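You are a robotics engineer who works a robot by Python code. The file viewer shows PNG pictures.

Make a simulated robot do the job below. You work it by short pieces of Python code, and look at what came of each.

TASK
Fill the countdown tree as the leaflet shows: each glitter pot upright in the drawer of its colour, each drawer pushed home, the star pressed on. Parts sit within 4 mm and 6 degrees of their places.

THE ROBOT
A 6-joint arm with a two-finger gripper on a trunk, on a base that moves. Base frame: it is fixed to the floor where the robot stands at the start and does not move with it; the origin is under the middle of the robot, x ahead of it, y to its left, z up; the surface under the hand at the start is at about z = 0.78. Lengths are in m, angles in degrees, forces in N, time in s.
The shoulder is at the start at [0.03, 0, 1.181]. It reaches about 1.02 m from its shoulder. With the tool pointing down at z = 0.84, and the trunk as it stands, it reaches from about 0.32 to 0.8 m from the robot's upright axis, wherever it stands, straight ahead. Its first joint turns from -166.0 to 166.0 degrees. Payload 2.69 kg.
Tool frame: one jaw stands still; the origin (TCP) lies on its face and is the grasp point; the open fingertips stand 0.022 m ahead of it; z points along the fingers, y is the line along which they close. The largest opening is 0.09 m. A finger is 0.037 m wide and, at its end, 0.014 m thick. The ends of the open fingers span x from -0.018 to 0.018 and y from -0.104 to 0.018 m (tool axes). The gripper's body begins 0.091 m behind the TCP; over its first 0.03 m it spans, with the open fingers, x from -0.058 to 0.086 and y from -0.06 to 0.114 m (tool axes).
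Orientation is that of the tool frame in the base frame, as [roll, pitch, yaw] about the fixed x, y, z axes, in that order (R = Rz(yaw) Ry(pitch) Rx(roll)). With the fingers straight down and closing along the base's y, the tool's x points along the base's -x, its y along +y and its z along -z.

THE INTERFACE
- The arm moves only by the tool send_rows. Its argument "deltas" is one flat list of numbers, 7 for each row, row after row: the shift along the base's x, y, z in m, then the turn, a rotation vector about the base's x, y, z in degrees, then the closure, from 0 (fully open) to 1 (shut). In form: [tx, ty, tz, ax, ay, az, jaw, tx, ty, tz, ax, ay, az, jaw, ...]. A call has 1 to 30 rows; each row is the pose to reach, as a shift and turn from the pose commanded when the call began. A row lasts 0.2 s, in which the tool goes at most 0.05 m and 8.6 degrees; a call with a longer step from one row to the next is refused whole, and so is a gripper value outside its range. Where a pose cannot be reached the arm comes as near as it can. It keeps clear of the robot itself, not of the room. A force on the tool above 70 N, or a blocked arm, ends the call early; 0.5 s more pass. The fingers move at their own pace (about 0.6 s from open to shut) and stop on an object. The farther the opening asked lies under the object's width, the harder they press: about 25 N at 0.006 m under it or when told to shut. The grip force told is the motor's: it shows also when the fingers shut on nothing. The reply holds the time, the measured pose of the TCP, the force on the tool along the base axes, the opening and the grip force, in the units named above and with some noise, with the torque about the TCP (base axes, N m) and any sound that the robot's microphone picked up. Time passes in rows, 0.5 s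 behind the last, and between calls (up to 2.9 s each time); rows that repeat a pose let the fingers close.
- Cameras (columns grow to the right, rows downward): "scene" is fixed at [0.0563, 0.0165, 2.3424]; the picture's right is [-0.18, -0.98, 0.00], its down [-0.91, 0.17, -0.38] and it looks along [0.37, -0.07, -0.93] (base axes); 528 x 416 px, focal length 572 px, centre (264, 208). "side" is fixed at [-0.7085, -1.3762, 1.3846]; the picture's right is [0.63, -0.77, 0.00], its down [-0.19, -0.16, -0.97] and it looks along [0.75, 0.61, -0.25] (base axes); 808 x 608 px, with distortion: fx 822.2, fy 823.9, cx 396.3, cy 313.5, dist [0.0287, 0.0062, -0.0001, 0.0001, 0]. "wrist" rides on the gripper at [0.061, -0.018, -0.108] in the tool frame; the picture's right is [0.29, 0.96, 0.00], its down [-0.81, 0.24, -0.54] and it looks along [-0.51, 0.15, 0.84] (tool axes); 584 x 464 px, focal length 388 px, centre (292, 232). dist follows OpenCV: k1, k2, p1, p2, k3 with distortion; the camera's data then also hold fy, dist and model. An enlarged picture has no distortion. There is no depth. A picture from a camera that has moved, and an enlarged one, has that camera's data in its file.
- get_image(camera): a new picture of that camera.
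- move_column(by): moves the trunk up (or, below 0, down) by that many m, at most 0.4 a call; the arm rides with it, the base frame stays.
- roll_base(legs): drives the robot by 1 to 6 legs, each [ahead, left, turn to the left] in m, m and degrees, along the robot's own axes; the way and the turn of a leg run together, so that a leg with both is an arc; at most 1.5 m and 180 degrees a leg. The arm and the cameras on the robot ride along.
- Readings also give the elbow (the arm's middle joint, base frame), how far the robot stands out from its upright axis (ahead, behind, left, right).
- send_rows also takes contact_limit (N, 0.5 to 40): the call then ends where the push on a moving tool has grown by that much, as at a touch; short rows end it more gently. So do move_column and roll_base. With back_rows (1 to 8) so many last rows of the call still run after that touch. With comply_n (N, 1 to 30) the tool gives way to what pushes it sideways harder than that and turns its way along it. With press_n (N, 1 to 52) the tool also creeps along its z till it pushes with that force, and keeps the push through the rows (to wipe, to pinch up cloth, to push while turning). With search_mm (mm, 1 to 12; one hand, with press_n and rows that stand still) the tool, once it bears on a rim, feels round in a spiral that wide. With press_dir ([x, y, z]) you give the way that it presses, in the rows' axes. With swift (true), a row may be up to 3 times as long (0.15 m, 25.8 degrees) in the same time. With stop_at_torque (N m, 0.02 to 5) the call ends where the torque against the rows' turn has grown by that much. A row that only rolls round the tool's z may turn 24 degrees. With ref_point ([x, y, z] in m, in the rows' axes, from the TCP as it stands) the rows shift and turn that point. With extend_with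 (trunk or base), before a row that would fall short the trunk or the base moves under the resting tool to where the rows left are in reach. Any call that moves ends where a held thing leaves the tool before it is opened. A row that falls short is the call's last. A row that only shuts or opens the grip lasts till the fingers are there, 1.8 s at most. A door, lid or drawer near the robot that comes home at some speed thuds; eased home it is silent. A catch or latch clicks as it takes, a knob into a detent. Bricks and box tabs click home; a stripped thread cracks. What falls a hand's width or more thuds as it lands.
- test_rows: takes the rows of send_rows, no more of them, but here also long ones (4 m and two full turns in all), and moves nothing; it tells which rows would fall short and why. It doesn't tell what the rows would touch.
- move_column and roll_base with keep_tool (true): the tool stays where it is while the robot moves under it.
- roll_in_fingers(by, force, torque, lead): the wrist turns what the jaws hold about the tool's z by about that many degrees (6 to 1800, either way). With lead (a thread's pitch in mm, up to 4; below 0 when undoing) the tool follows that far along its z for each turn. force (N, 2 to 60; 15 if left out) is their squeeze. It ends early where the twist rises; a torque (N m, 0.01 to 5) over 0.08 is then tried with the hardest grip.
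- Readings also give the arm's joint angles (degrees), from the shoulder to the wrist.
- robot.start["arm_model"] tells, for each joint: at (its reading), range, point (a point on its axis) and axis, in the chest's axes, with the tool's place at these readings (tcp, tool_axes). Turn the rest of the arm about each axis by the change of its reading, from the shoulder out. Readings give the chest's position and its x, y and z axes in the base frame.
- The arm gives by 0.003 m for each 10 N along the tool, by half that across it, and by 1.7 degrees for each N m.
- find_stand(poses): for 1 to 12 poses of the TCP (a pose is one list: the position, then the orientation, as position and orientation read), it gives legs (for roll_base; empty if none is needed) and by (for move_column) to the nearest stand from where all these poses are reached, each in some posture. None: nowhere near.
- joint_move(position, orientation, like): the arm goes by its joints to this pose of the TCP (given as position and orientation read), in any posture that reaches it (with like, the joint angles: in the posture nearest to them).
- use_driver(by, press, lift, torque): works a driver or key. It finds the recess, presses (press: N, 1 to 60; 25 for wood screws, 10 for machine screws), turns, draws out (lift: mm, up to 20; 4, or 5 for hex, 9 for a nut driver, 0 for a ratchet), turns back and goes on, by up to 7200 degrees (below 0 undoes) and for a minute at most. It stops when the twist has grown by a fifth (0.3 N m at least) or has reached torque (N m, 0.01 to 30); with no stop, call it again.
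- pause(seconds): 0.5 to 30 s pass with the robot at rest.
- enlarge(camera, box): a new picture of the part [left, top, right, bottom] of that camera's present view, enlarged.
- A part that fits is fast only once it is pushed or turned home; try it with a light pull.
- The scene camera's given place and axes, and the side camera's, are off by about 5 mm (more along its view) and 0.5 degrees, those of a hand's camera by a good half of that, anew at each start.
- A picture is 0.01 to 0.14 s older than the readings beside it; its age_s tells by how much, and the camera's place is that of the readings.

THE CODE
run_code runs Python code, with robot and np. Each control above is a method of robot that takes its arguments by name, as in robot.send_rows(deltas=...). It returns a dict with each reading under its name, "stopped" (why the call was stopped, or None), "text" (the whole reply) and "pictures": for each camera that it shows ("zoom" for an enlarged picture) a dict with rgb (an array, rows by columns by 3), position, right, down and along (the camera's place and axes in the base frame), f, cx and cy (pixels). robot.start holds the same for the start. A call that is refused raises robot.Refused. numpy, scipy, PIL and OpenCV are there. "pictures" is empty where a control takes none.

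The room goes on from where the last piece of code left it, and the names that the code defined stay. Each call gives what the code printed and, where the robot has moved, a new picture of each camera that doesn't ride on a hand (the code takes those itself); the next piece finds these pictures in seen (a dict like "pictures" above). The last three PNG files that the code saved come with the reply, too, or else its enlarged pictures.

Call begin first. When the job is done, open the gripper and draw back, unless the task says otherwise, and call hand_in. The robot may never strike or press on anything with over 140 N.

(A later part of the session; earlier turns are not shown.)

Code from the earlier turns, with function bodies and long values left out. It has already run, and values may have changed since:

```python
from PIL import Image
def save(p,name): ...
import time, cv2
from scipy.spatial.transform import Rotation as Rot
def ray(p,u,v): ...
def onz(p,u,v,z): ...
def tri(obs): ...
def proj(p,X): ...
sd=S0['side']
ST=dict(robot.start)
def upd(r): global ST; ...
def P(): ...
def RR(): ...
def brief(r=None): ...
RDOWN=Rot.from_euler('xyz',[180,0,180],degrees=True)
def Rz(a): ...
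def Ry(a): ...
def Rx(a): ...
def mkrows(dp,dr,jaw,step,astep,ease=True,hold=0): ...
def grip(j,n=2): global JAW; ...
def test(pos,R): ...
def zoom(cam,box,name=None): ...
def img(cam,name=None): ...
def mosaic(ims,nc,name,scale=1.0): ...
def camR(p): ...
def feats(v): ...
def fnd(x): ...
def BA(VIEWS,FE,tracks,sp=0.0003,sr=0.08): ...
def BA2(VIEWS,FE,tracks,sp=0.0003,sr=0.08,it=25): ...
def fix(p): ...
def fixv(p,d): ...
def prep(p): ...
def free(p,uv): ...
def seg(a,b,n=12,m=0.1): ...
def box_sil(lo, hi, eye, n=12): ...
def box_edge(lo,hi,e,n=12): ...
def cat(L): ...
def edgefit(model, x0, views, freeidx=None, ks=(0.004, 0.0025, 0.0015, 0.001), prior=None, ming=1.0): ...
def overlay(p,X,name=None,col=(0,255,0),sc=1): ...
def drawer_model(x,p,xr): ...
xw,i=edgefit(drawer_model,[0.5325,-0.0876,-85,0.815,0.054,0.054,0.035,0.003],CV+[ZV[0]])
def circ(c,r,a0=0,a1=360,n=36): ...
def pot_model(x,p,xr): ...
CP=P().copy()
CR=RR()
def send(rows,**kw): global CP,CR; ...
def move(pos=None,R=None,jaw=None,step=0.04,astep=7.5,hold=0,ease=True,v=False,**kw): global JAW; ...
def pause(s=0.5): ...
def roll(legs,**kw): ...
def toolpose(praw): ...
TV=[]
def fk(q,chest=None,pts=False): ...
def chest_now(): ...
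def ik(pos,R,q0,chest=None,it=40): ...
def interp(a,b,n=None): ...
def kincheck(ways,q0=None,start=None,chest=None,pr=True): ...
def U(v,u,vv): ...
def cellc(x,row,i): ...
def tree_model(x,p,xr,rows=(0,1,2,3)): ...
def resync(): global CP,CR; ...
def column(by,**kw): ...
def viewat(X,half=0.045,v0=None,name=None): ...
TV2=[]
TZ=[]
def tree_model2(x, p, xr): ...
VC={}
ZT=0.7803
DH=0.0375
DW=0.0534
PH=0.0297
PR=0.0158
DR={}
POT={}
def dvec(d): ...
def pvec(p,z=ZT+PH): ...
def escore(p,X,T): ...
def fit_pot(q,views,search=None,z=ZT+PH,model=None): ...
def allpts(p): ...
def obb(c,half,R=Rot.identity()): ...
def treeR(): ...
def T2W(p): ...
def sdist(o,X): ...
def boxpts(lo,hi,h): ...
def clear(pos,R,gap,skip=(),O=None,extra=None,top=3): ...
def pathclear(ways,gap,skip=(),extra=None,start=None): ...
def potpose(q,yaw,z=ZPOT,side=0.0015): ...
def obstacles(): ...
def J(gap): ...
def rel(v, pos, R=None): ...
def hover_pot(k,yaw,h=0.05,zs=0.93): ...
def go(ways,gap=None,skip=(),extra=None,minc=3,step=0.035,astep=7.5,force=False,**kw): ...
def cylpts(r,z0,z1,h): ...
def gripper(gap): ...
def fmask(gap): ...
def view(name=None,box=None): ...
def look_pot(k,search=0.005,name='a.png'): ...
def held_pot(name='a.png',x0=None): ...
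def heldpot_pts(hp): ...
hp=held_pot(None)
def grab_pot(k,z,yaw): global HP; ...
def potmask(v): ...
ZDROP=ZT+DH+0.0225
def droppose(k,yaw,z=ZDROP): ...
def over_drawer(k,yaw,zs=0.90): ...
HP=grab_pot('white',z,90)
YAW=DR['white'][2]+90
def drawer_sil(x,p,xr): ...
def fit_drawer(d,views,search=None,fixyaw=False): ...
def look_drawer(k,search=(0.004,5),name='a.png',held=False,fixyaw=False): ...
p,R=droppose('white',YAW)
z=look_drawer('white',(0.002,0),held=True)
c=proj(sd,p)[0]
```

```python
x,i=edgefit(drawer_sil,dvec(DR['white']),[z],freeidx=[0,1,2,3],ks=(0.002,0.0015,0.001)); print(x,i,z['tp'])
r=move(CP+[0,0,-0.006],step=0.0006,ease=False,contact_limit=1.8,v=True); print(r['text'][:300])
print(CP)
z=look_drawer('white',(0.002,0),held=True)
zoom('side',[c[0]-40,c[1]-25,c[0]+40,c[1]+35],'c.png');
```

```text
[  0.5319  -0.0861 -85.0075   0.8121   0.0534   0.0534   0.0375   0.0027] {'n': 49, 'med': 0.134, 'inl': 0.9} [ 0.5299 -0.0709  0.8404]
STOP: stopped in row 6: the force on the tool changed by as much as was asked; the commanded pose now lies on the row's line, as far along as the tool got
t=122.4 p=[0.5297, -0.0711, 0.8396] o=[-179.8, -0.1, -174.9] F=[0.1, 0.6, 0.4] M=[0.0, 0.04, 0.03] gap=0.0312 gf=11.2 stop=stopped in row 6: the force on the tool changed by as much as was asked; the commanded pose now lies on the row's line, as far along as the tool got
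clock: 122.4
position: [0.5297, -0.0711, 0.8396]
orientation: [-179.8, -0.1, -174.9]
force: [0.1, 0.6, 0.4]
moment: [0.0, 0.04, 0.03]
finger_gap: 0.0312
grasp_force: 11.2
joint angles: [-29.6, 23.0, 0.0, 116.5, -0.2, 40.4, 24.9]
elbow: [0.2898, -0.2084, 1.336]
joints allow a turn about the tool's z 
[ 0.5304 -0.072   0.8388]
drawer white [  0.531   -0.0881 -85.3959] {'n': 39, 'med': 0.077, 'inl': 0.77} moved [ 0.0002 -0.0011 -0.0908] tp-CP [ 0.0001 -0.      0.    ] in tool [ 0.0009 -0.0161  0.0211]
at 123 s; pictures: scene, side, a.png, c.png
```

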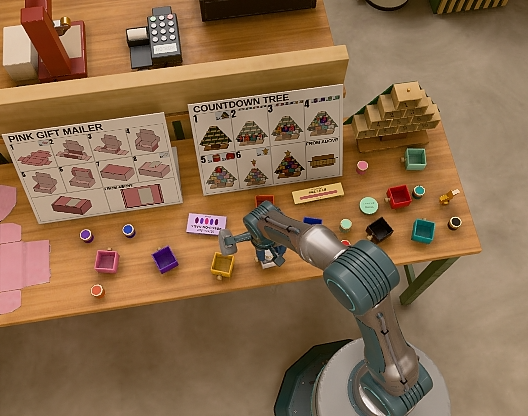

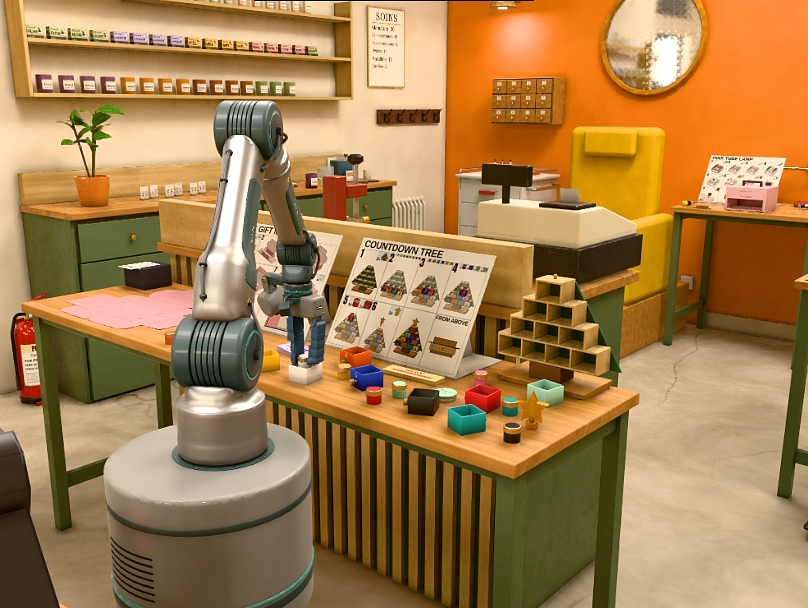

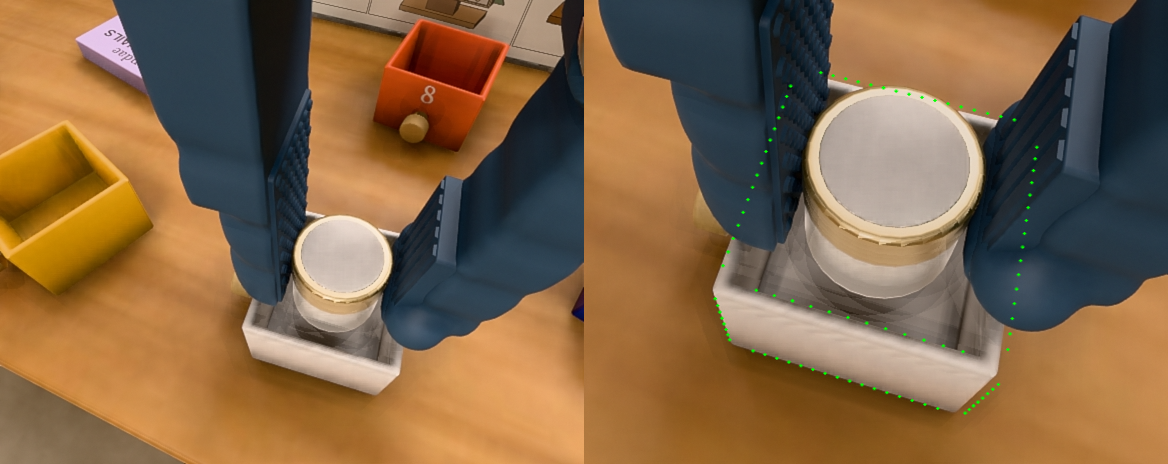

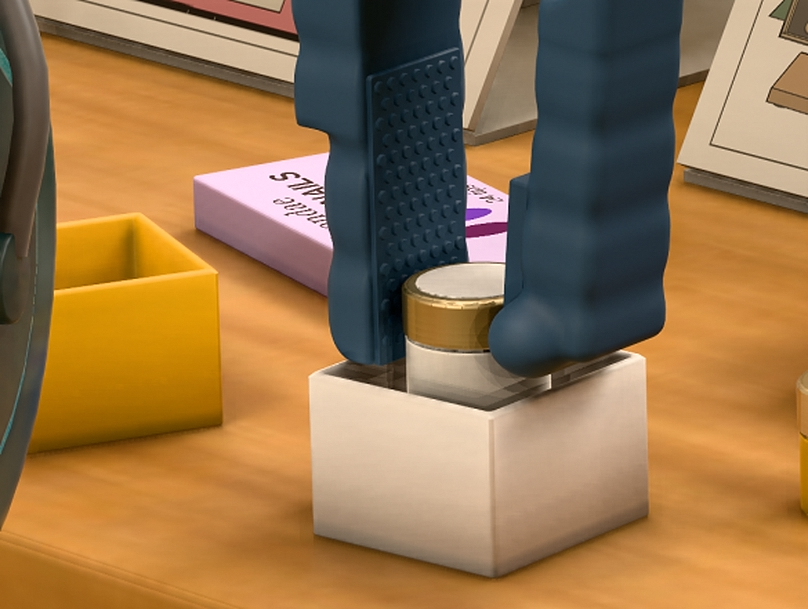

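```python
move(CP+[0,0,0.0004]); r=grip(J(0.0335),3); print(brief()); print([l for l in r['text'].split('\n') if 'sound' in l or 'heard' in l])
move(CP+[0,0,0.02],step=0.008); grip(J(0.07))
def top_view(k,yaw,h=0.10):
    # camera nearly straight above the drawer
    R=Rz(yaw)*Ry(14)*RDOWN; c=np.r_[DR[k][:2],ZT+DH]
    return c-R.apply([0.015,-0.034,h-0.035]),R
def disc_model(x,p,xr):
    return cat([circ([x[0],x[1],x[2]],x[4]),circ([x[0],x[1],x[2]-0.0006],x[3])])
def check_pot(k,z,name='a.png'):
    q,i=fit_pot(DR[k][:2],[z],0.008,z=ZT+0.003+PH,model=disc_model)
    off=Rz(DR[k][2]).inv().apply(np.r_[q-DR[k][:2],0])[:2]
    print('pot in drawer',k,'offset mm',(off*1000).round(1),i)
    x=pvec(q,ZT+0.003+PH)
    Image.fromarray(overlay(z,np.vstack([disc_model(x,z,x)[0],drawer_sil(dvec(DR[k]),z,dvec(DR[k]))[0]]),sc=1.4)[::-1,::-1]).save(name)
    return off
go([top_view('white',YAW)])
z=look_drawer('white',name='b.png'); zA=z
check_pot('white',z)
```

```text
t=124.5 p=[0.5298, -0.0712, 0.8394] o=[-179.8, -0.2, -175.0] F=[0.5, -0.2, 0.6] M=[0.01, 0.01, 0.02] gap=0.0332 gf=0.0 stop=None
[]
drawer white [  0.5302  -0.0867 -85.0888] {'n': 64, 'med': 0.186, 'inl': 1.0} moved [-0.0008  0.0014  0.3071] tp-CP [-0.0017 -0.0001  0.0009] in tool [ 0.0138 -0.0327  0.0656]
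pot in drawer white offset mm [-0.3  0.2] {'n': 72, 'med': 0.084, 'inl': 0.94}
at 128 s; pictures: scene, side, b.png, a.png
```

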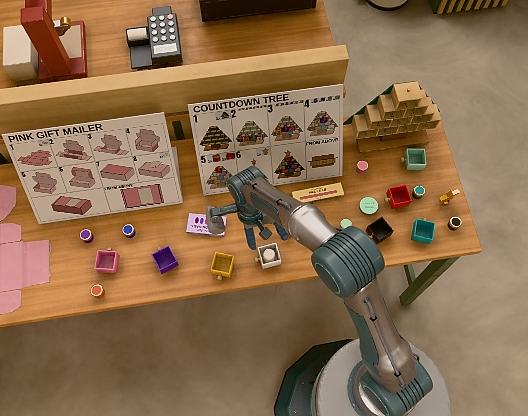

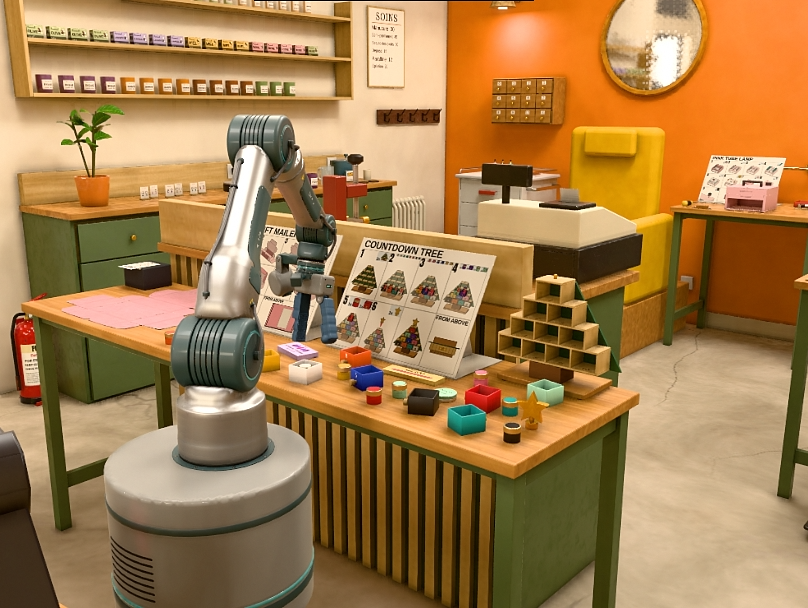

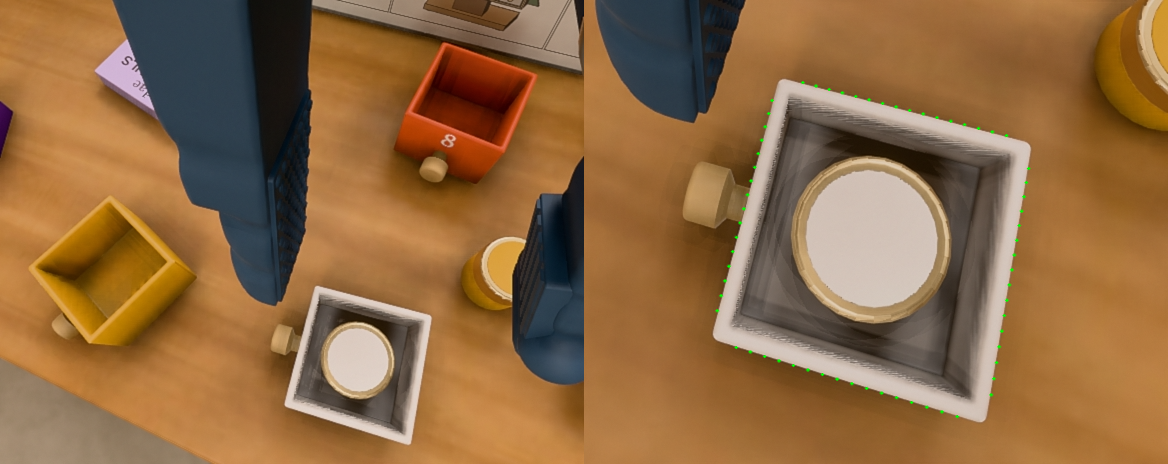

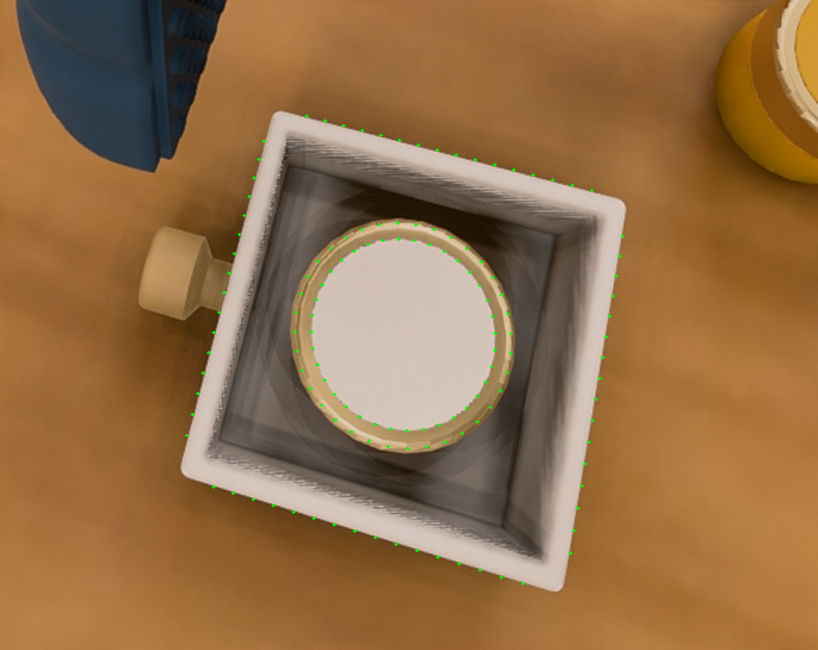

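```python
x=dvec(DR['white']); x[3]=0.817
print(edgefit(drawer_sil,x,[zA],freeidx=[0,1,2,4,5],ks=(0.001,0.0008)))
x0=np.array([0.830,-0.531,-1.76,0.8385,0.061,0.045,0.006,0.006,0.0535]); res=[]
for vv in [[a,b] for a,b in zip(TV2,TZ)]+[[a] for a in TV[:5]]:
    x,i=edgefit(tree_model2,x0,vv,freeidx=[0,1,2,3,6,7,8],ks=(0.003,0.002,0.001)); res.append(x); print(x,i)
res=np.array(res); print(res.mean(0),res[:4].mean(0))
```

```text
(array([  0.5302,  -0.0868, -85.1044,   0.817 ,   0.0532,   0.0533,   0.0375,   0.0027]), {'n': 64, 'med': 0.007, 'inl': 1.0})
[ 0.8287 -0.5318 -1.5356  0.839   0.061   0.045   0.006   0.0061  0.053 ] {'n': 258, 'med': 0.043, 'inl': 1.0}
[ 0.8299 -0.5313 -1.8159  0.8388  0.061   0.045   0.006   0.0061  0.053 ] {'n': 135, 'med': 0.02, 'inl': 1.0}
[ 0.8303 -0.5305 -1.988   0.839   0.061   0.045   0.0067  0.0062  0.0529] {'n': 219, 'med': 0.084, 'inl': 1.0}
[ 0.8298 -0.5309 -1.734   0.8395  0.061   0.045   0.0087  0.006   0.053 ] {'n': 181, 'med': 0.082, 'inl': 1.0}
[ 0.8291 -0.5306 -1.841   0.839   0.061   0.045   0.0062  0.0062  0.0526] {'n': 197, 'med': 0.019, 'inl': 1.0}
[ 0.8287 -0.5295 -1.6398  0.8399  0.061   0.045   0.0063  0.0065  0.0511] {'n': 179, 'med': 0.077, 'inl': 0.94}
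[ 0.8297 -0.5314 -1.6613  0.84    0.061   0.045   0.0064  0.0063  0.0523] {'n': 235, 'med': 0.086, 'inl': 1.0}
[ 0.8283 -0.5301 -1.9116  0.8386  0.061   0.045   0.006   0.0057  0.0543] {'n': 152, 'med': 0.077, 'inl': 0.87}
[ 0.8293 -0.5306 -1.7092  0.8402  0.061   0.045   0.0061  0.0062  0.0529] {'n': 112, 'med': 0.024, 'inl': 1.0}
[ 0.8293 -0.5307 -1.7596  0.8393  0.061   0.045   0.0065  0.0061  0.0528] [ 0.8297 -0.5311 -1.7684  0.8391  0.061   0.045   0.0069  0.0061  0.053 ]
at 128 s; pictures: none, as the robot has not moved
```

```python
XT=np.array([0.8295,-0.5308,-1.76,0.8392,0.061,0.045,0.006,0.006,0.053]); DW=0.0532; DH=0.037; ZT=0.7801
CELL={'black':(0,0),'orange':(0,1),'teal':(0,2),'white':(0,3),'yellow':(1,0),'blue':(1,1),'pink':(1,2),'mint':(2,0),'purple':(2,1),'red':(3,0)}
TILT=30; GS=0.0025; GH=0.031
RG=Ry(-TILT)*RDOWN
def grasppose(d,side=0.002):
    R=Rz(d[2]); return np.array([d[0],d[1],ZT])+R.apply([-DW/2+GS,DW/2+side,GH]),R*RG
# in-hand pose: drawer frame (origin: middle of the top, x knob->back) in the tool frame
HD0=(RG.inv().apply(np.array([0,0,DH])-[-DW/2+GS,DW/2,GH]),RG.inv())
def inspose(k,depth,HD=None,lift=0.001,XT_=None):
    x=XT if XT_ is None else XT_; HD=HD or HD0; r,i=CELL[k]; Rt=Rz(x[2])
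    c=Rt.apply([depth-DW/2,cellc(x,r,i),x[3]+r*x[5]+lift+DH])+[x[0],x[1],0]
    R=Rt*HD[1].inv(); return c-R.apply(HD[0]),R
def helddrawer_pts(HD=None):
    HD=HD or HD0
    return HD[1].apply(np.vstack([boxpts([-DW/2,-DW/2,-DH],[DW/2,DW/2,0],0.006),boxpts([-DW/2-0.015,-0.007,-DH/2-0.007],[-DW/2,0.007,-DH/2+0.007],0.007)]))+HD[0]
p,R=grasppose(DR['white'])
print(clear(p,R,0.064,skip=('d_white','k_white'),top=5))
W=[(np.r_[CP[:2],0.92],CR),(p+[0,0,0.10],R),(p+[0,0,0.04],R),(p,R),(p+[0,0,0.10],R),(np.array([0.62,-0.35,0.93]),Rz(-20)*RG),(inspose('white',-0.03)[0]+[0,0,0.05],inspose('white',0)[1]),inspose('white',-0.03),inspose('white',0.02)]
kincheck(W)
for k in CELL: print(k,clear(*inspose(k,0.02),0.061,top=3),kincheck([inspose(k,-0.03),inspose(k,0.02)],pr=False)[1][-1].round(0))
```

```text
[(2.7, 'fix', 'table'), (11.6, 'mov', 'table'), (29.8, 'cam', 'd_yellow'), (41.6, 'cam', 'k_yellow'), (43.0, 'fix', 'd_yellow')]
   kin [ 0.558 -0.052  0.92 ] [-27.  27.   0.  96.   6.  70.  20.] min j6 66 margin 45 err 0.0000 
   kin [ 0.557 -0.06   0.911] [-40.  30.   0.  97. -25.  73. 137.] min j6 61 margin 35 err 0.0000 
   kin [ 0.557 -0.06   0.851] [-40.  35.   0. 100. -26.  66. 141.] min j6 66 margin 31 err 0.0000 
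   kin [ 0.557 -0.06   0.811] [-40.  38.   0. 101. -27.  62. 143.] min j6 62 margin 29 err 0.0000 
   kin [ 0.557 -0.06   0.911] [-40.  30.   0.  97. -25.  73. 137.] min j6 64 margin 30 err 0.0000 
   kin [ 0.62 -0.35  0.93] [  1.   8.   0. 127. -32.  18.  47.] min j6 18 margin 19 err 0.0000 
   kin [ 0.747 -0.593  0.921] [ 30.  32.   0.  92.  26.  32. -47.] min j6 16 margin 21 err 0.0000 
   kin [ 0.747 -0.593  0.871] [ 30.  36.   0.  94.  32.  26. -53.] min j6 26 margin 53 err 0.0000 
   kin [ 0.797 -0.595  0.871] [ 27.  41.   0.  84.  26.  30. -45.] min j6 27 margin 55 err 0.0000 
black [(3.7, 'fix', 'tree0'), (8.4, 'mov', 'tree0'), (11.6, 'mov', 'tree1')] [ 11.  35.   0.  96.  13.  20. -20.]
orange [(3.7, 'fix', 'tree0'), (8.4, 'mov', 'tree0'), (11.6, 'fix', 'tree1')] [ 17.  36.   0.  94.  20.  22. -31.]
teal [(3.7, 'fix', 'tree0'), (8.4, 'mov', 'tree0'), (11.6, 'fix', 'tree1')] [ 22.  38.   0.  89.  24.  26. -39.]
white [(3.7, 'fix', 'tree0'), (10.3, 'mov', 'tree0'), (11.6, 'fix', 'tree1')] [ 27.  41.   0.  84.  26.  30. -45.]
yellow [(3.7, 'fix', 'tree1'), (8.4, 'mov', 'tree1'), (11.6, 'mov', 'tree2')] [ 14.  32.   0.  93.  14.  26. -22.]
blue [(3.7, 'fix', 'tree1'), (8.4, 'mov', 'tree1'), (11.6, 'fix', 'tree2')] [ 19.  34.   0.  90.  18.  29. -32.]
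pink [(3.7, 'fix', 'tree1'), (10.3, 'mov', 'tree1'), (11.6, 'fix', 'tree2')] [ 25.  37.   0.  85.  21.  32. -39.]
mint [(3.7, 'fix', 'tree2'), (8.4, 'mov', 'tree2'), (11.6, 'mov', 'tree3')] [ 17.  30.   0.  89.  14.  33. -24.]
purple [(3.7, 'fix', 'tree2'), (10.3, 'mov', 'tree2'), (11.6, 'fix', 'tree3')] [ 22.  33.   0.  84.  17.  36. -32.]
red [(3.7, 'fix', 'tree3'), (10.3, 'mov', 'tree3'), (21.1, 'fix', 'tree2')] [ 19.  29.   0.  83.  14.  40. -26.]
at 128 s; pictures: none, as the robot has not moved
```

```python
def hover_drawer(k,zs=0.91,via=()):
    p,R=grasppose(DR[k])
    print(go([(np.r_[CP[:2],max(zs,CP[2])],CR),*via,(np.r_[p[:2],zs],R),(p+[0,0,0.042],R)],gap=0.064))
    return look_drawer(k,name='b.png')
def lower_drawer(k,z):
    p,R=grasppose(DR[k]); print(clear(p,R,0.064,skip=('d_'+k,'k_'+k,'table'),top=2))
    move(rel(z,p),R,step=0.006,contact_limit=2.5)
    if ST['stopped']: raise RuntimeError('touched')
    z=look_drawer(k,(0.002,2.5)); p,R=grasppose(DR[k])
    e=Rz(DR[k][2]).inv().apply(z['tp']-p); print('tool off its place (drawer axes, mm)',(e*1000).round(1),(z['tR']*R.inv()).as_rotvec(degrees=True).round(2))
    return z,e
z=hover_drawer('white')
z,e=lower_drawer('white',z)
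zoom('side',[c[0]-45,c[1]-30,c[0]+45,c[1]+38],'c.png');
```

```text
SHORT by [ 0.0002 -0.0024  0.0042] clock: 129.9
position: [0.5586, -0.0541, 0.9142]
orientation: [-179.9, -13.8, -175.6]
force: [0.1, -0.5, 0.0]
moment: [-0.01, 0.05, -0.02]
finger_gap: 0.064
grasp_force: 0.1
joint angles: [-27.3, 27.3, 0.0, 96.9, 5.6, 68.6, 20.3]
elbow: [0.3194, -0.2018, 1.3233]
joints allow a turn about the tool's z of: [150.0, -190.0]
trunk travel left (down, up): [-0.05, 0.49]
robot x, y, heading: [0.0886, -0.3059, 0.2]
stands out: [0.584, 0.27, 0.373, 0.27]
chest position: [0.0936, -0.303, 0.9811]
chest axes: [[1.0, 0.0019, -0.0026], [-0.0019, 1.0, -0.0012], [0.0026, 0.0012, 1.0]]
(8.3, 'fix', 'd_white')
drawer white [  0.5309  -0.0873 -85.0047] {'n': 89, 'med': 0.057, 'inl': 1.0} moved [ 0.0007 -0.0006  0.0842] tp-CP [-0.002   0.0022 -0.0004] in tool [-0.0055 -0.0262  0.0443]
[(29.8, 'cam', 'd_yellow'), (41.7, 'cam', 'k_yellow')]
drawer white [  0.5314  -0.0861 -85.2488] {'n': 72, 'med': 0.077, 'inl': 0.88} moved [ 0.0005  0.0012 -0.2441] tp-CP [ 0.0002  0.0022 -0.0017] in tool [-0.0233 -0.0303  0.0051]
tool off its place (drawer axes, mm) [ 1.1  1.5 -1.3] [-0.03  0.07  0.44]
at 138 s; pictures: scene, side, b.png, a.png, c.png
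```

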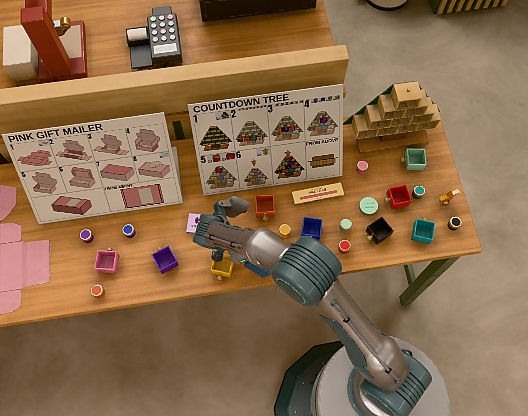

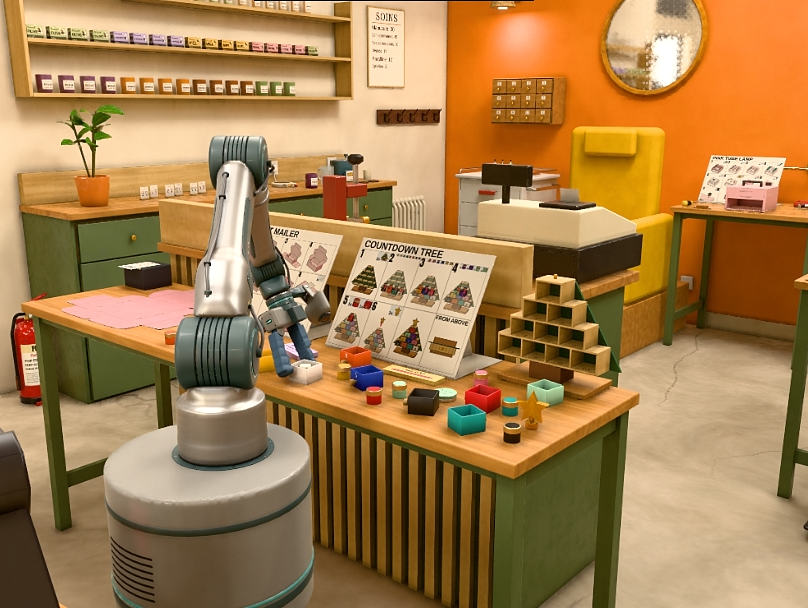

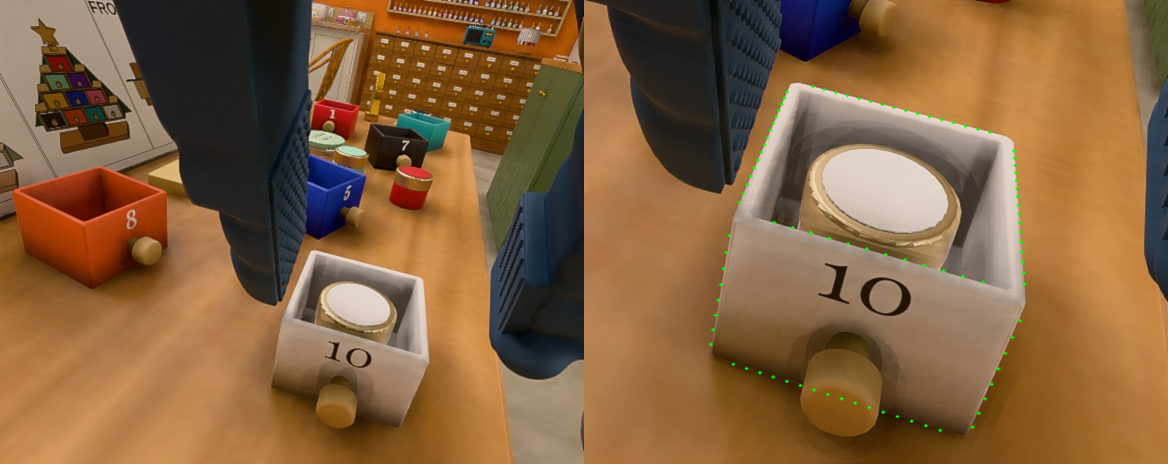

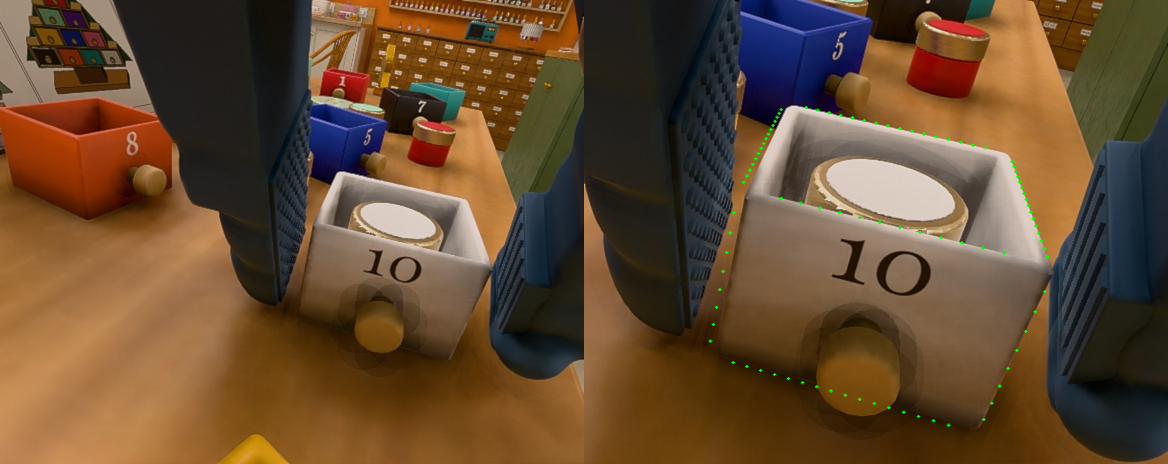

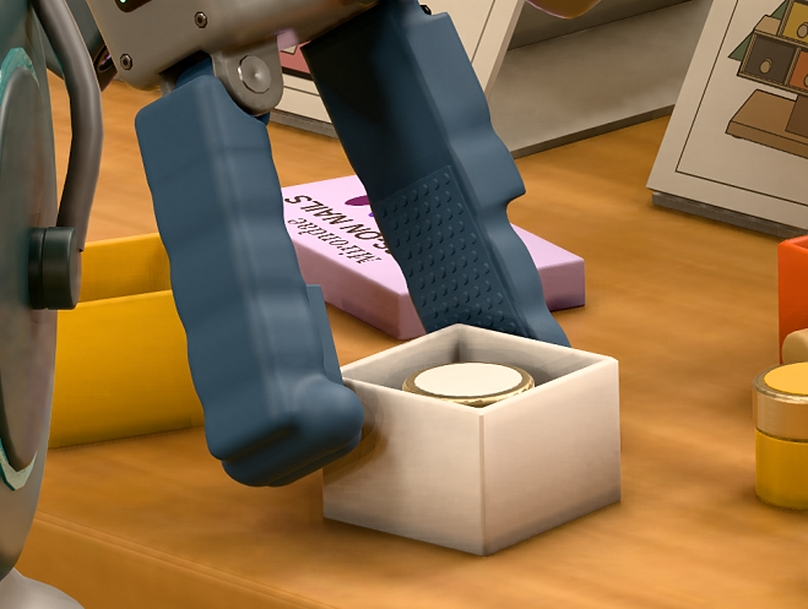

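```python
DIM=np.array([0.0532,0.0533,0.0372,0.0008,0.003])  # L,W,H,bevel,wall
def rbox_edges(eye,dim,eyer):
    L_,W_,H_,r,w=dim; lo=np.array([-L_/2+r,-W_/2+r,-H_+r]);hi=np.array([L_/2-r,W_/2-r,-r]); ctr=(lo+hi)/2
    E=box_sil(np.array([-DW/2,-DW/2,-DH]),np.array([DW/2,DW/2,0]),eyer); out=[]
    for e in E:
        X,T=box_edge(lo,hi,e,16); n=np.cross(T,X-eye); n/=np.linalg.norm(n,axis=1)[:,None]
        n*=np.sign(((X-ctr)*n).sum(1))[:,None]; out.append((X+r*n,T))
    a=L_/2-w+r;b=W_/2-w+r;m=DW/2+0.012; I=[]
    if eyer[1]<-m: I+=[seg([-a,-b,-r],[a,-b,-r],14)]
    if eyer[1]>m: I+=[seg([-a,b,-r],[a,b,-r],14)]
    if eyer[0]<-m: I+=[seg([-a,-b,-r],[-a,b,-r],14)]
    if eyer[0]>m: I+=[seg([a,-b,-r],[a,b,-r],14)]
    for X,T in I:
        n=np.cross(T,X-eye); n/=np.linalg.norm(n,axis=1)[:,None]; n*=np.sign(n[:,2:3]); out.append((X+r*n,T))
    return cat(out)
def pose_model(c0,R0):
    def model(x,p,xr):
        R=R0*Rot.from_rotvec(x[3:6],degrees=True); c=c0+R0.apply(x[:3])
        Rr=R0*Rot.from_rotvec(xr[3:6],degrees=True); cr=c0+R0.apply(xr[:3])
        X,T=rbox_edges(R.inv().apply(p['position']-c),x[6:],Rr.inv().apply(p['position']-cr))
        return R.apply(X)+c,R.apply(T)
    return model
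def fit6(z,c0,R0,free_=(0,1,2,3,4,5),ks=(0.0025,0.0015,0.001,0.0007),prior=None):
    m=pose_model(c0,R0); x,i=edgefit(m,np.r_[np.zeros(6),DIM],[z],freeidx=list(free_),ks=ks,prior=prior)
    return c0+R0.apply(x[:3]),R0*Rot.from_rotvec(x[3:6],degrees=True),x,i,m(x,z,x)[0]
c0=np.r_[DR['white'][:2],ZT+DH];R0=Rz(DR['white'][2])
for fr in [(0,1,2,5),(0,1,2,3,4,5),(0,1,2,5,6,8,10),(0,1,2,3,4,5,6,8,9,10)]:
    cc,Rr,x,i,X=fit6(z,c0,R0,fr); print(fr,(x[:3]*1000).round(2),x[3:6].round(2),(x[6:]*1000).round(2),i)
cc,Rr,x,i,X=fit6(z,c0,R0,(0,1,2,5))
Image.fromarray(overlay(z,X,sc=1.6)[::-1,::-1]).save('a.png')
```

```text
(0, 1, 2, 5) [ 1.93 -0.82 -0.71] [0.   0.   0.31] [53.2 53.3 37.2  0.8  3. ] {'n': 105, 'med': 0.058, 'inl': 0.99}
(0, 1, 2, 3, 4, 5) [ 1.85 -0.88 -0.68] [ 0.22 -0.24  0.38] [53.2 53.3 37.2  0.8  3. ] {'n': 105, 'med': 0.037, 'inl': 0.99}
(0, 1, 2, 5, 6, 8, 10) [ 2.19 -0.83 -0.71] [0.   0.   0.36] [53.5  53.3  38.92  0.8   2.7 ] {'n': 106, 'med': 0.033, 'inl': 0.99}
(0, 1, 2, 3, 4, 5, 6, 8, 9, 10) [ 4.94 -0.91 -2.55] [-0.01 -0.    0.28] [54.49 53.3  36.56 -1.74  2.21] {'n': 104, 'med': 0.04, 'inl': 0.98}
at 138 s; pictures: a.png
```

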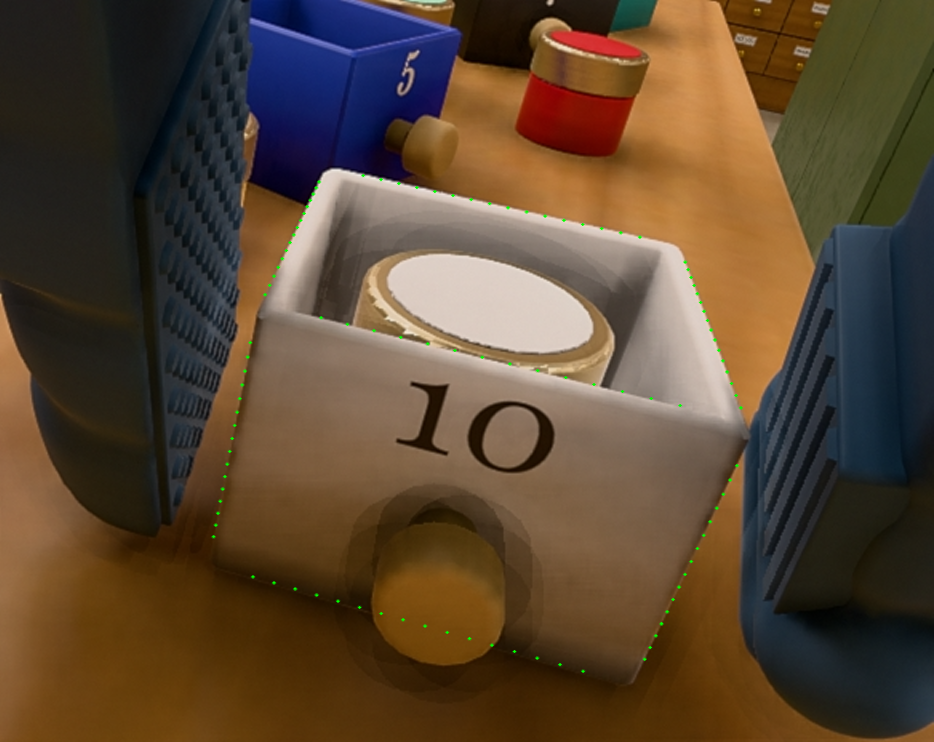

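```python
def grasp_from(cc,Rr,side=0.001):
    yaw=Rr.as_euler('xyz',degrees=True)[2]; R=Rz(yaw)
    return cc+R.apply([-DW/2+GS,DW/2+side,GH-DH]),R*RG
HBOX=[60,75,310,295]
def held_drawer(name='a.png',HD=None,z=None):
    HD=HD or HD0; z=z or view(box=HBOX)
    c0=z['tp']+z['tR'].apply(HD[0]); R0=z['tR']*HD[1]
    cc,Rr,x,i,X=fit6(z,c0,R0)
    H=(z['tR'].inv().apply(cc-z['tp']),z['tR'].inv()*Rr)
    print('held drawer: off nominal mm',(HD0[1].inv().apply(H[0]-HD0[0])*1000).round(2),'deg',(HD0[1].inv()*H[1]).as_rotvec(degrees=True).round(2),i)
    if name: Image.fromarray(overlay(z,X,sc=1.4)[::-1,::-1]).save(name)
    return H,i
p,R=grasp_from(cc,Rr)
move(rel(z,p),R,step=0.002,contact_limit=2.5,v=True)
for g in (0.060,0.056,0.052,0.047): grip(J(g),1)
grip(J(0.047),2); print(brief())
HD,i=held_drawer('b.png')
move(CP+[0,0,0.015],step=0.004,v=True)
HD,i=held_drawer()
zoom('side',[c[0]-45,c[1]-35,c[0]+45,c[1]+33],'c.png');
```

```text
t=139.1 p=[0.5547, -0.062, 0.8118] o=[-179.9, 30.1, 95.1] F=[0.4, -0.1, 0.0] M=[0.0, 0.01, -0.04] gap=0.064 gf=0.0 stop=None
t=141.5 p=[0.5559, -0.0629, 0.8109] o=[-179.7, 29.9, 95.2] F=[-0.5, 0.8, 0.7] M=[0.01, -0.02, 0.02] gap=0.054 gf=23.5 stop=None
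held drawer: off nominal mm [-1.34  0.7   0.74] deg [ 0.04  0.03 -0.39] {'n': 67, 'med': 0.047, 'inl': 0.99}
t=143.1 p=[0.5568, -0.063, 0.8269] o=[-179.7, 29.9, 95.3] F=[0.1, 0.1, -0.6] M=[0.01, -0.04, 0.03] gap=0.054 gf=23.7 stop=None
held drawer: off nominal mm [-1.36  0.73  0.75] deg [-0.01  0.03 -0.49] {'n': 68, 'med': 0.042, 'inl': 1.0}
at 143 s; pictures: scene, side, b.png, a.png, c.png
```

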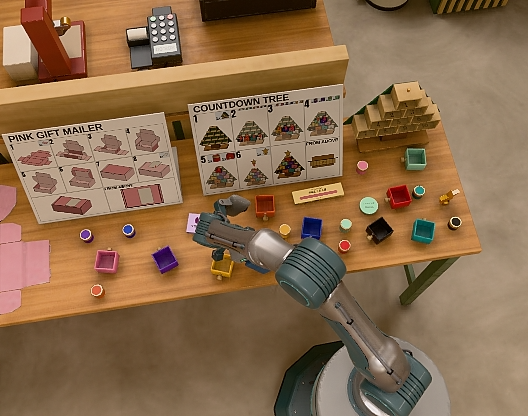

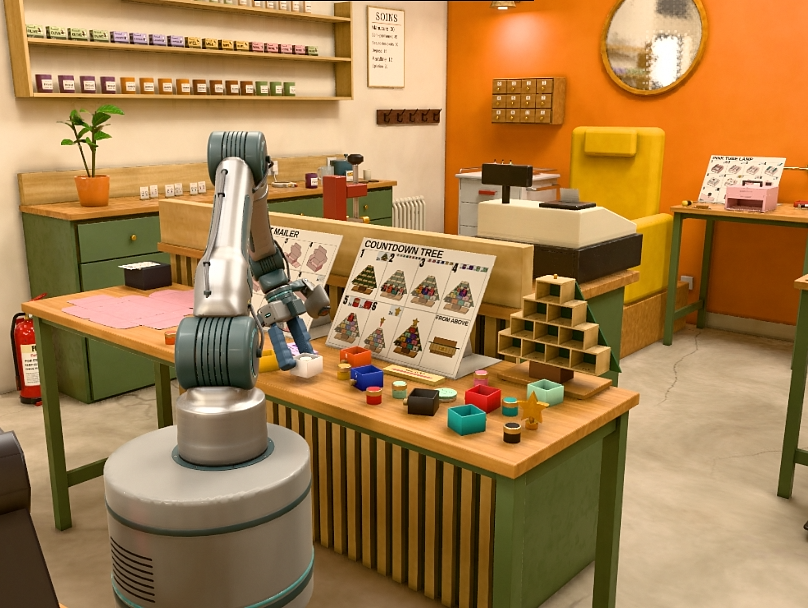

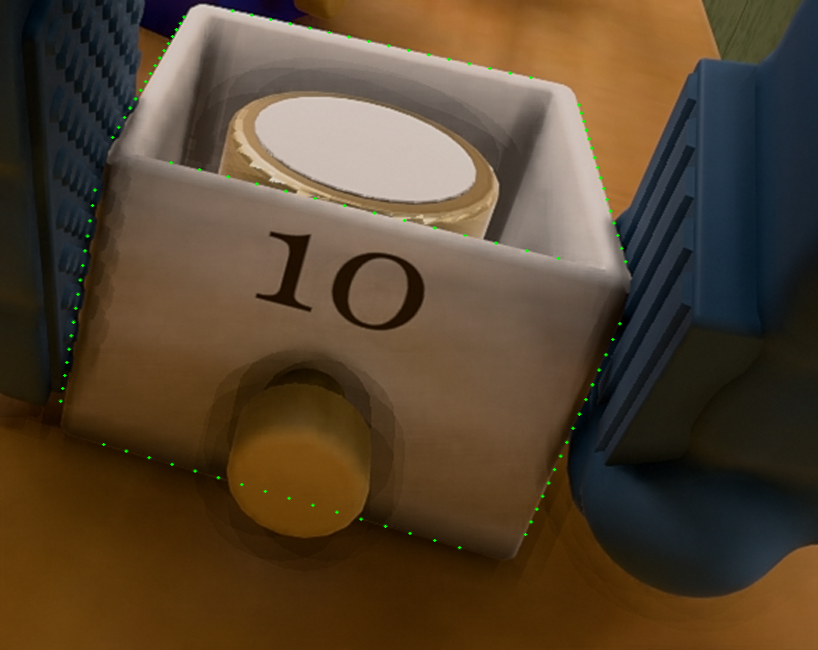

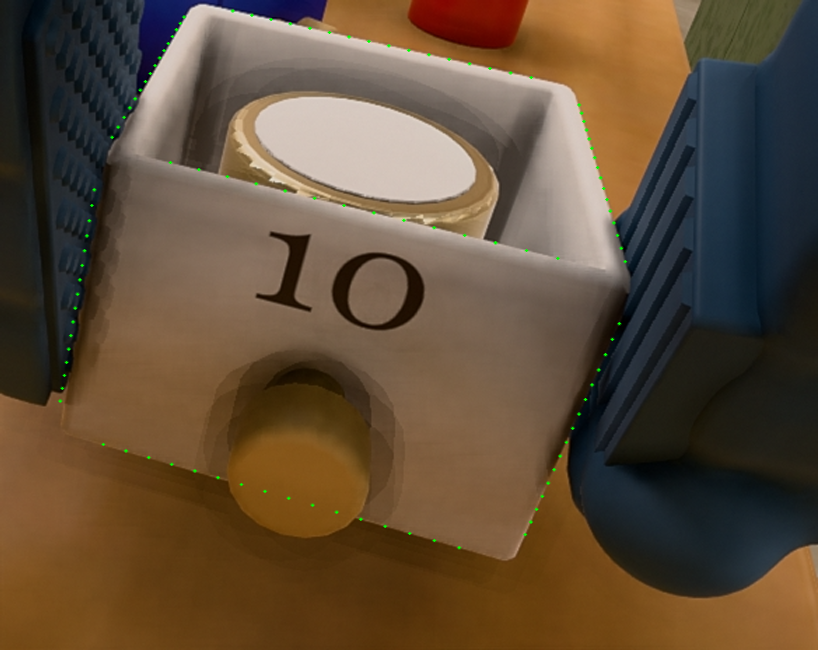

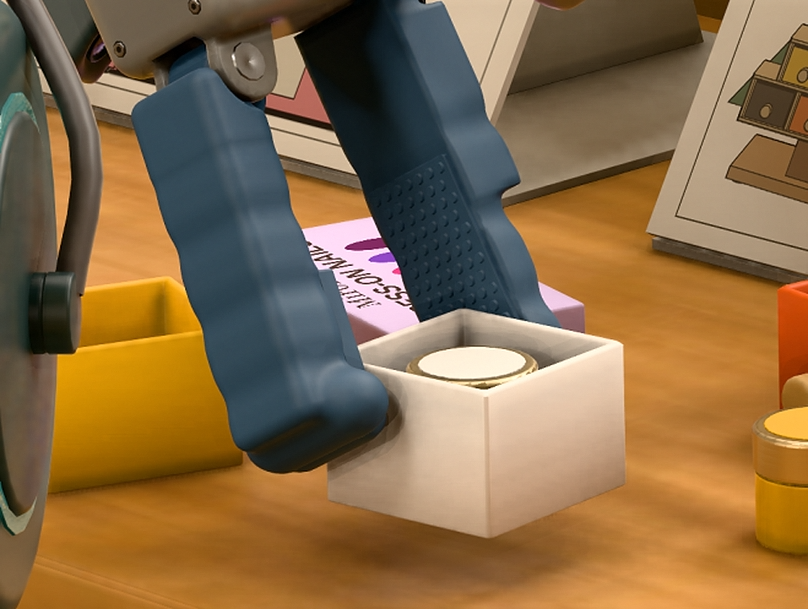

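```python
def drawmask(v,HD):
    m=v['mask'].copy(); w=dict(v); w.update(f=387.8,cx=292,cy=232)
    uv=proj(w,v['tR'].apply(helddrawer_pts(HD))+v['tp'])
    h=np.zeros_like(m); cv2.fillConvexPoly(h,cv2.convexHull(uv.astype(np.int32)),255); h=cv2.dilate(h,np.ones((5,5),np.uint8))
    m[h>0]=0; v['mask']=m
def look_tree(k,HD=None,name='a.png',ks=(0.003,0.0015,0.001)):
    pause(); v=view(); r,i=CELL[k]
    z=viewat(T2W([0.0,cellc(XT,r,i),XT[3]+r*XT[5]+0.045]),0.065,v)
    if HD is not None: drawmask(v,HD); drawmask(z,HD)
    VC.clear(); x,inf=edgefit(tree_model2,XT,[v,z],freeidx=[0,1,2,3],ks=ks)
    print('tree',x[:4],'vs XT mm',((x-XT)[[0,1,3]]*1000).round(1),'yaw %.2f'%(x-XT)[2],inf,'tp-CP',((z['tp']-CP)*1000).round(1))
    if name: mosaic([overlay(q,tree_model2(x,q,x)[0][free(q,proj(q,tree_model2(x,q,x)[0]))])[::-1,::-1] for q in (v,z)],2,name)
    return z,x,inf
def drawer_in_cell(k,z,x,HD):
    # place of the drawer's back face middle, in cell axes: depth, left, up (from resting 1 mm above the floor)
    r,i=CELL[k]; c=z['tp']+z['tR'].apply(HD[0]); R=z['tR']*HD[1]; Rt=Rz(x[2])
    b=Rt.inv().apply(c+R.apply([DW/2,0,-DH/2])-[x[0],x[1],0])-[0,cellc(x,r,i),x[3]+r*x[5]+0.0195]
    a=(Rt.inv()*R).as_rotvec(degrees=True); print('  back face in cell mm',(b*1000).round(2),'deg',a.round(2)); return b,a
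DR.pop('white')
p,R=inspose('white',-0.03,HD)
W=[(np.r_[CP[:2],0.91],CR),(np.array([0.64,-0.35,0.92]),Rz(-25)*RG),(p+[-0.01,0,0.04],R),(p,R)]
print(go(W,extra=helddrawer_pts(HD),step=0.025,astep=6))
HD,i=held_drawer('b.png',HD)
z,x,inf=look_tree('white',HD); drawer_in_cell('white',z,x,HD);
```

```text
(23.1, 'held', 'd_mint')
held drawer: off nominal mm [-1.41  0.77  0.69] deg [-0.17  0.11 -0.6 ] {'n': 68, 'med': 0.058, 'inl': 1.0}
tree [ 0.83   -0.53   -1.6494  0.8389] vs XT mm [ 0.5  0.8 -0.3] yaw 0.11 {'n': 92, 'med': 0.077, 'inl': 1.0} tp-CP [ 0.8  3.4 -0.6]
  back face in cell mm [-30.02   2.77  -0.59] deg [-0.12  0.33 -0.11]
at 154 s; pictures: scene, side, b.png, a.png
```

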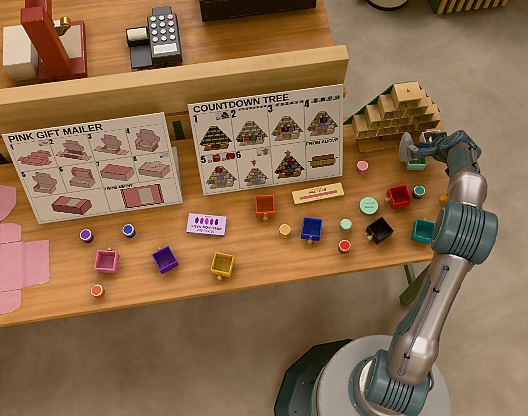

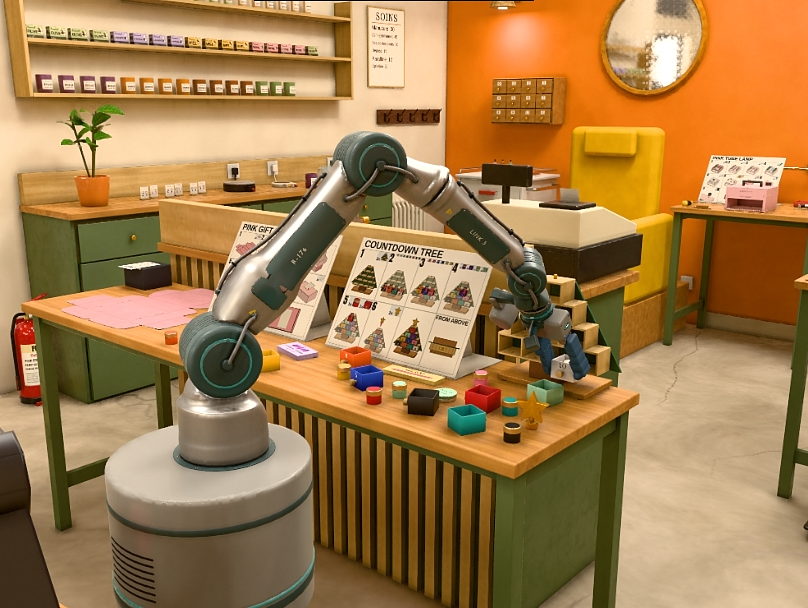

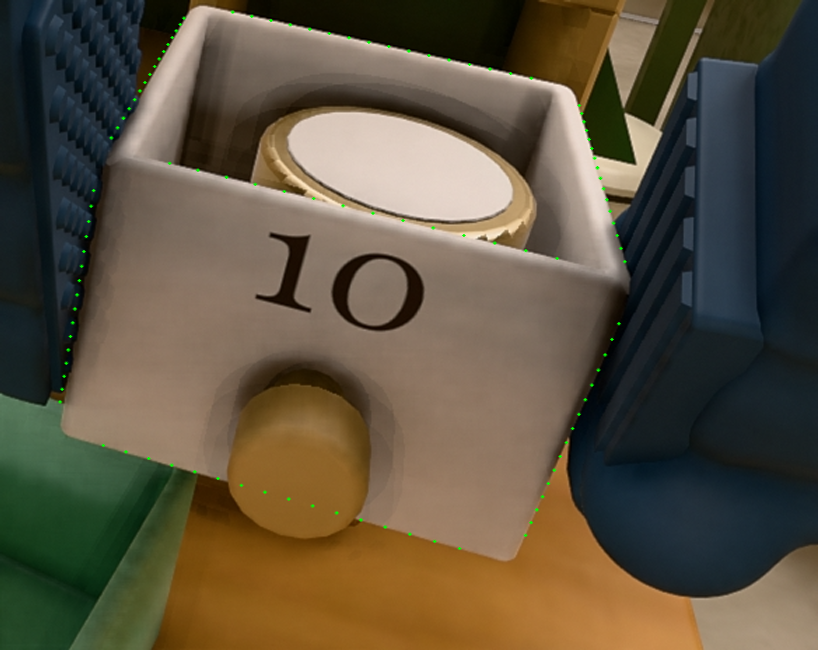

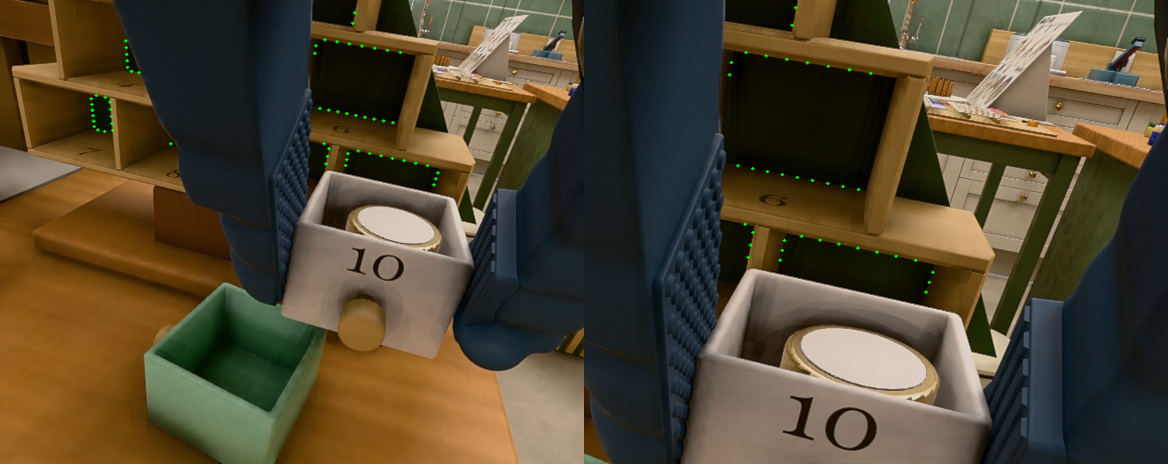

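```python
def pot_in_held(HD,z=None,name=None,q0=(0,0),search=0.008):
    z=z or view(box=HBOX); c=z['tp']+z['tR'].apply(HD[0]); R=z['tR']*HD[1]
    return pot_in(z,c,R,name,q0,search)
def pot_in(z,c,R,name=None,q0=(0,0),search=0.008):
    zt=-DH+0.003+PH; eye=R.inv().apply(z['position']-c)
    def model(x,p,xr):
        az=np.degrees(np.arctan2(eye[1],eye[0]))
        X,T=cat([circ([x[0],x[1],zt],0.0133,n=48),circ([x[0],x[1],zt-0.0006],0.0157,az+100,az+260,20)])
        return R.apply(X)+c,R.apply(T)
    C=[]
    for dx in np.arange(-search,search+1e-6,0.0007):
        for dy in np.arange(-search,search+1e-6,0.0007):
            x=np.array([q0[0]+dx,q0[1]+dy]); C.append((escore(z,*model(x,z,x)),tuple(x)))
    x,i=edgefit(model,max(C)[1],[z],ks=(0.0008,0.0005))
    print('  pot offset in drawer (back,left) mm',(x*1000).round(2),i)
    if name: Image.fromarray(overlay(z,model(x,z,x)[0],sc=1.3)[::-1,::-1]).save(name)
    return x
q=pot_in_held(HD,name='a.png'); pause(8); q=pot_in_held(HD); print(brief())
```

```text
pot offset in drawer (back,left) mm [-1.07 -4.63] {'n': 68, 'med': 0.032, 'inl': 1.0}
  pot offset in drawer (back,left) mm [-1.05 -4.63] {'n': 68, 'med': 0.037, 'inl': 1.0}
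t=162.0 p=[0.7479, -0.5911, 0.8707] o=[179.9, 29.8, 178.8] F=[0.1, 0.0, -0.2] M=[0.01, 0.01, -0.01] gap=0.054 gf=23.8 stop=None
at 162 s; pictures: scene, side, a.png
```

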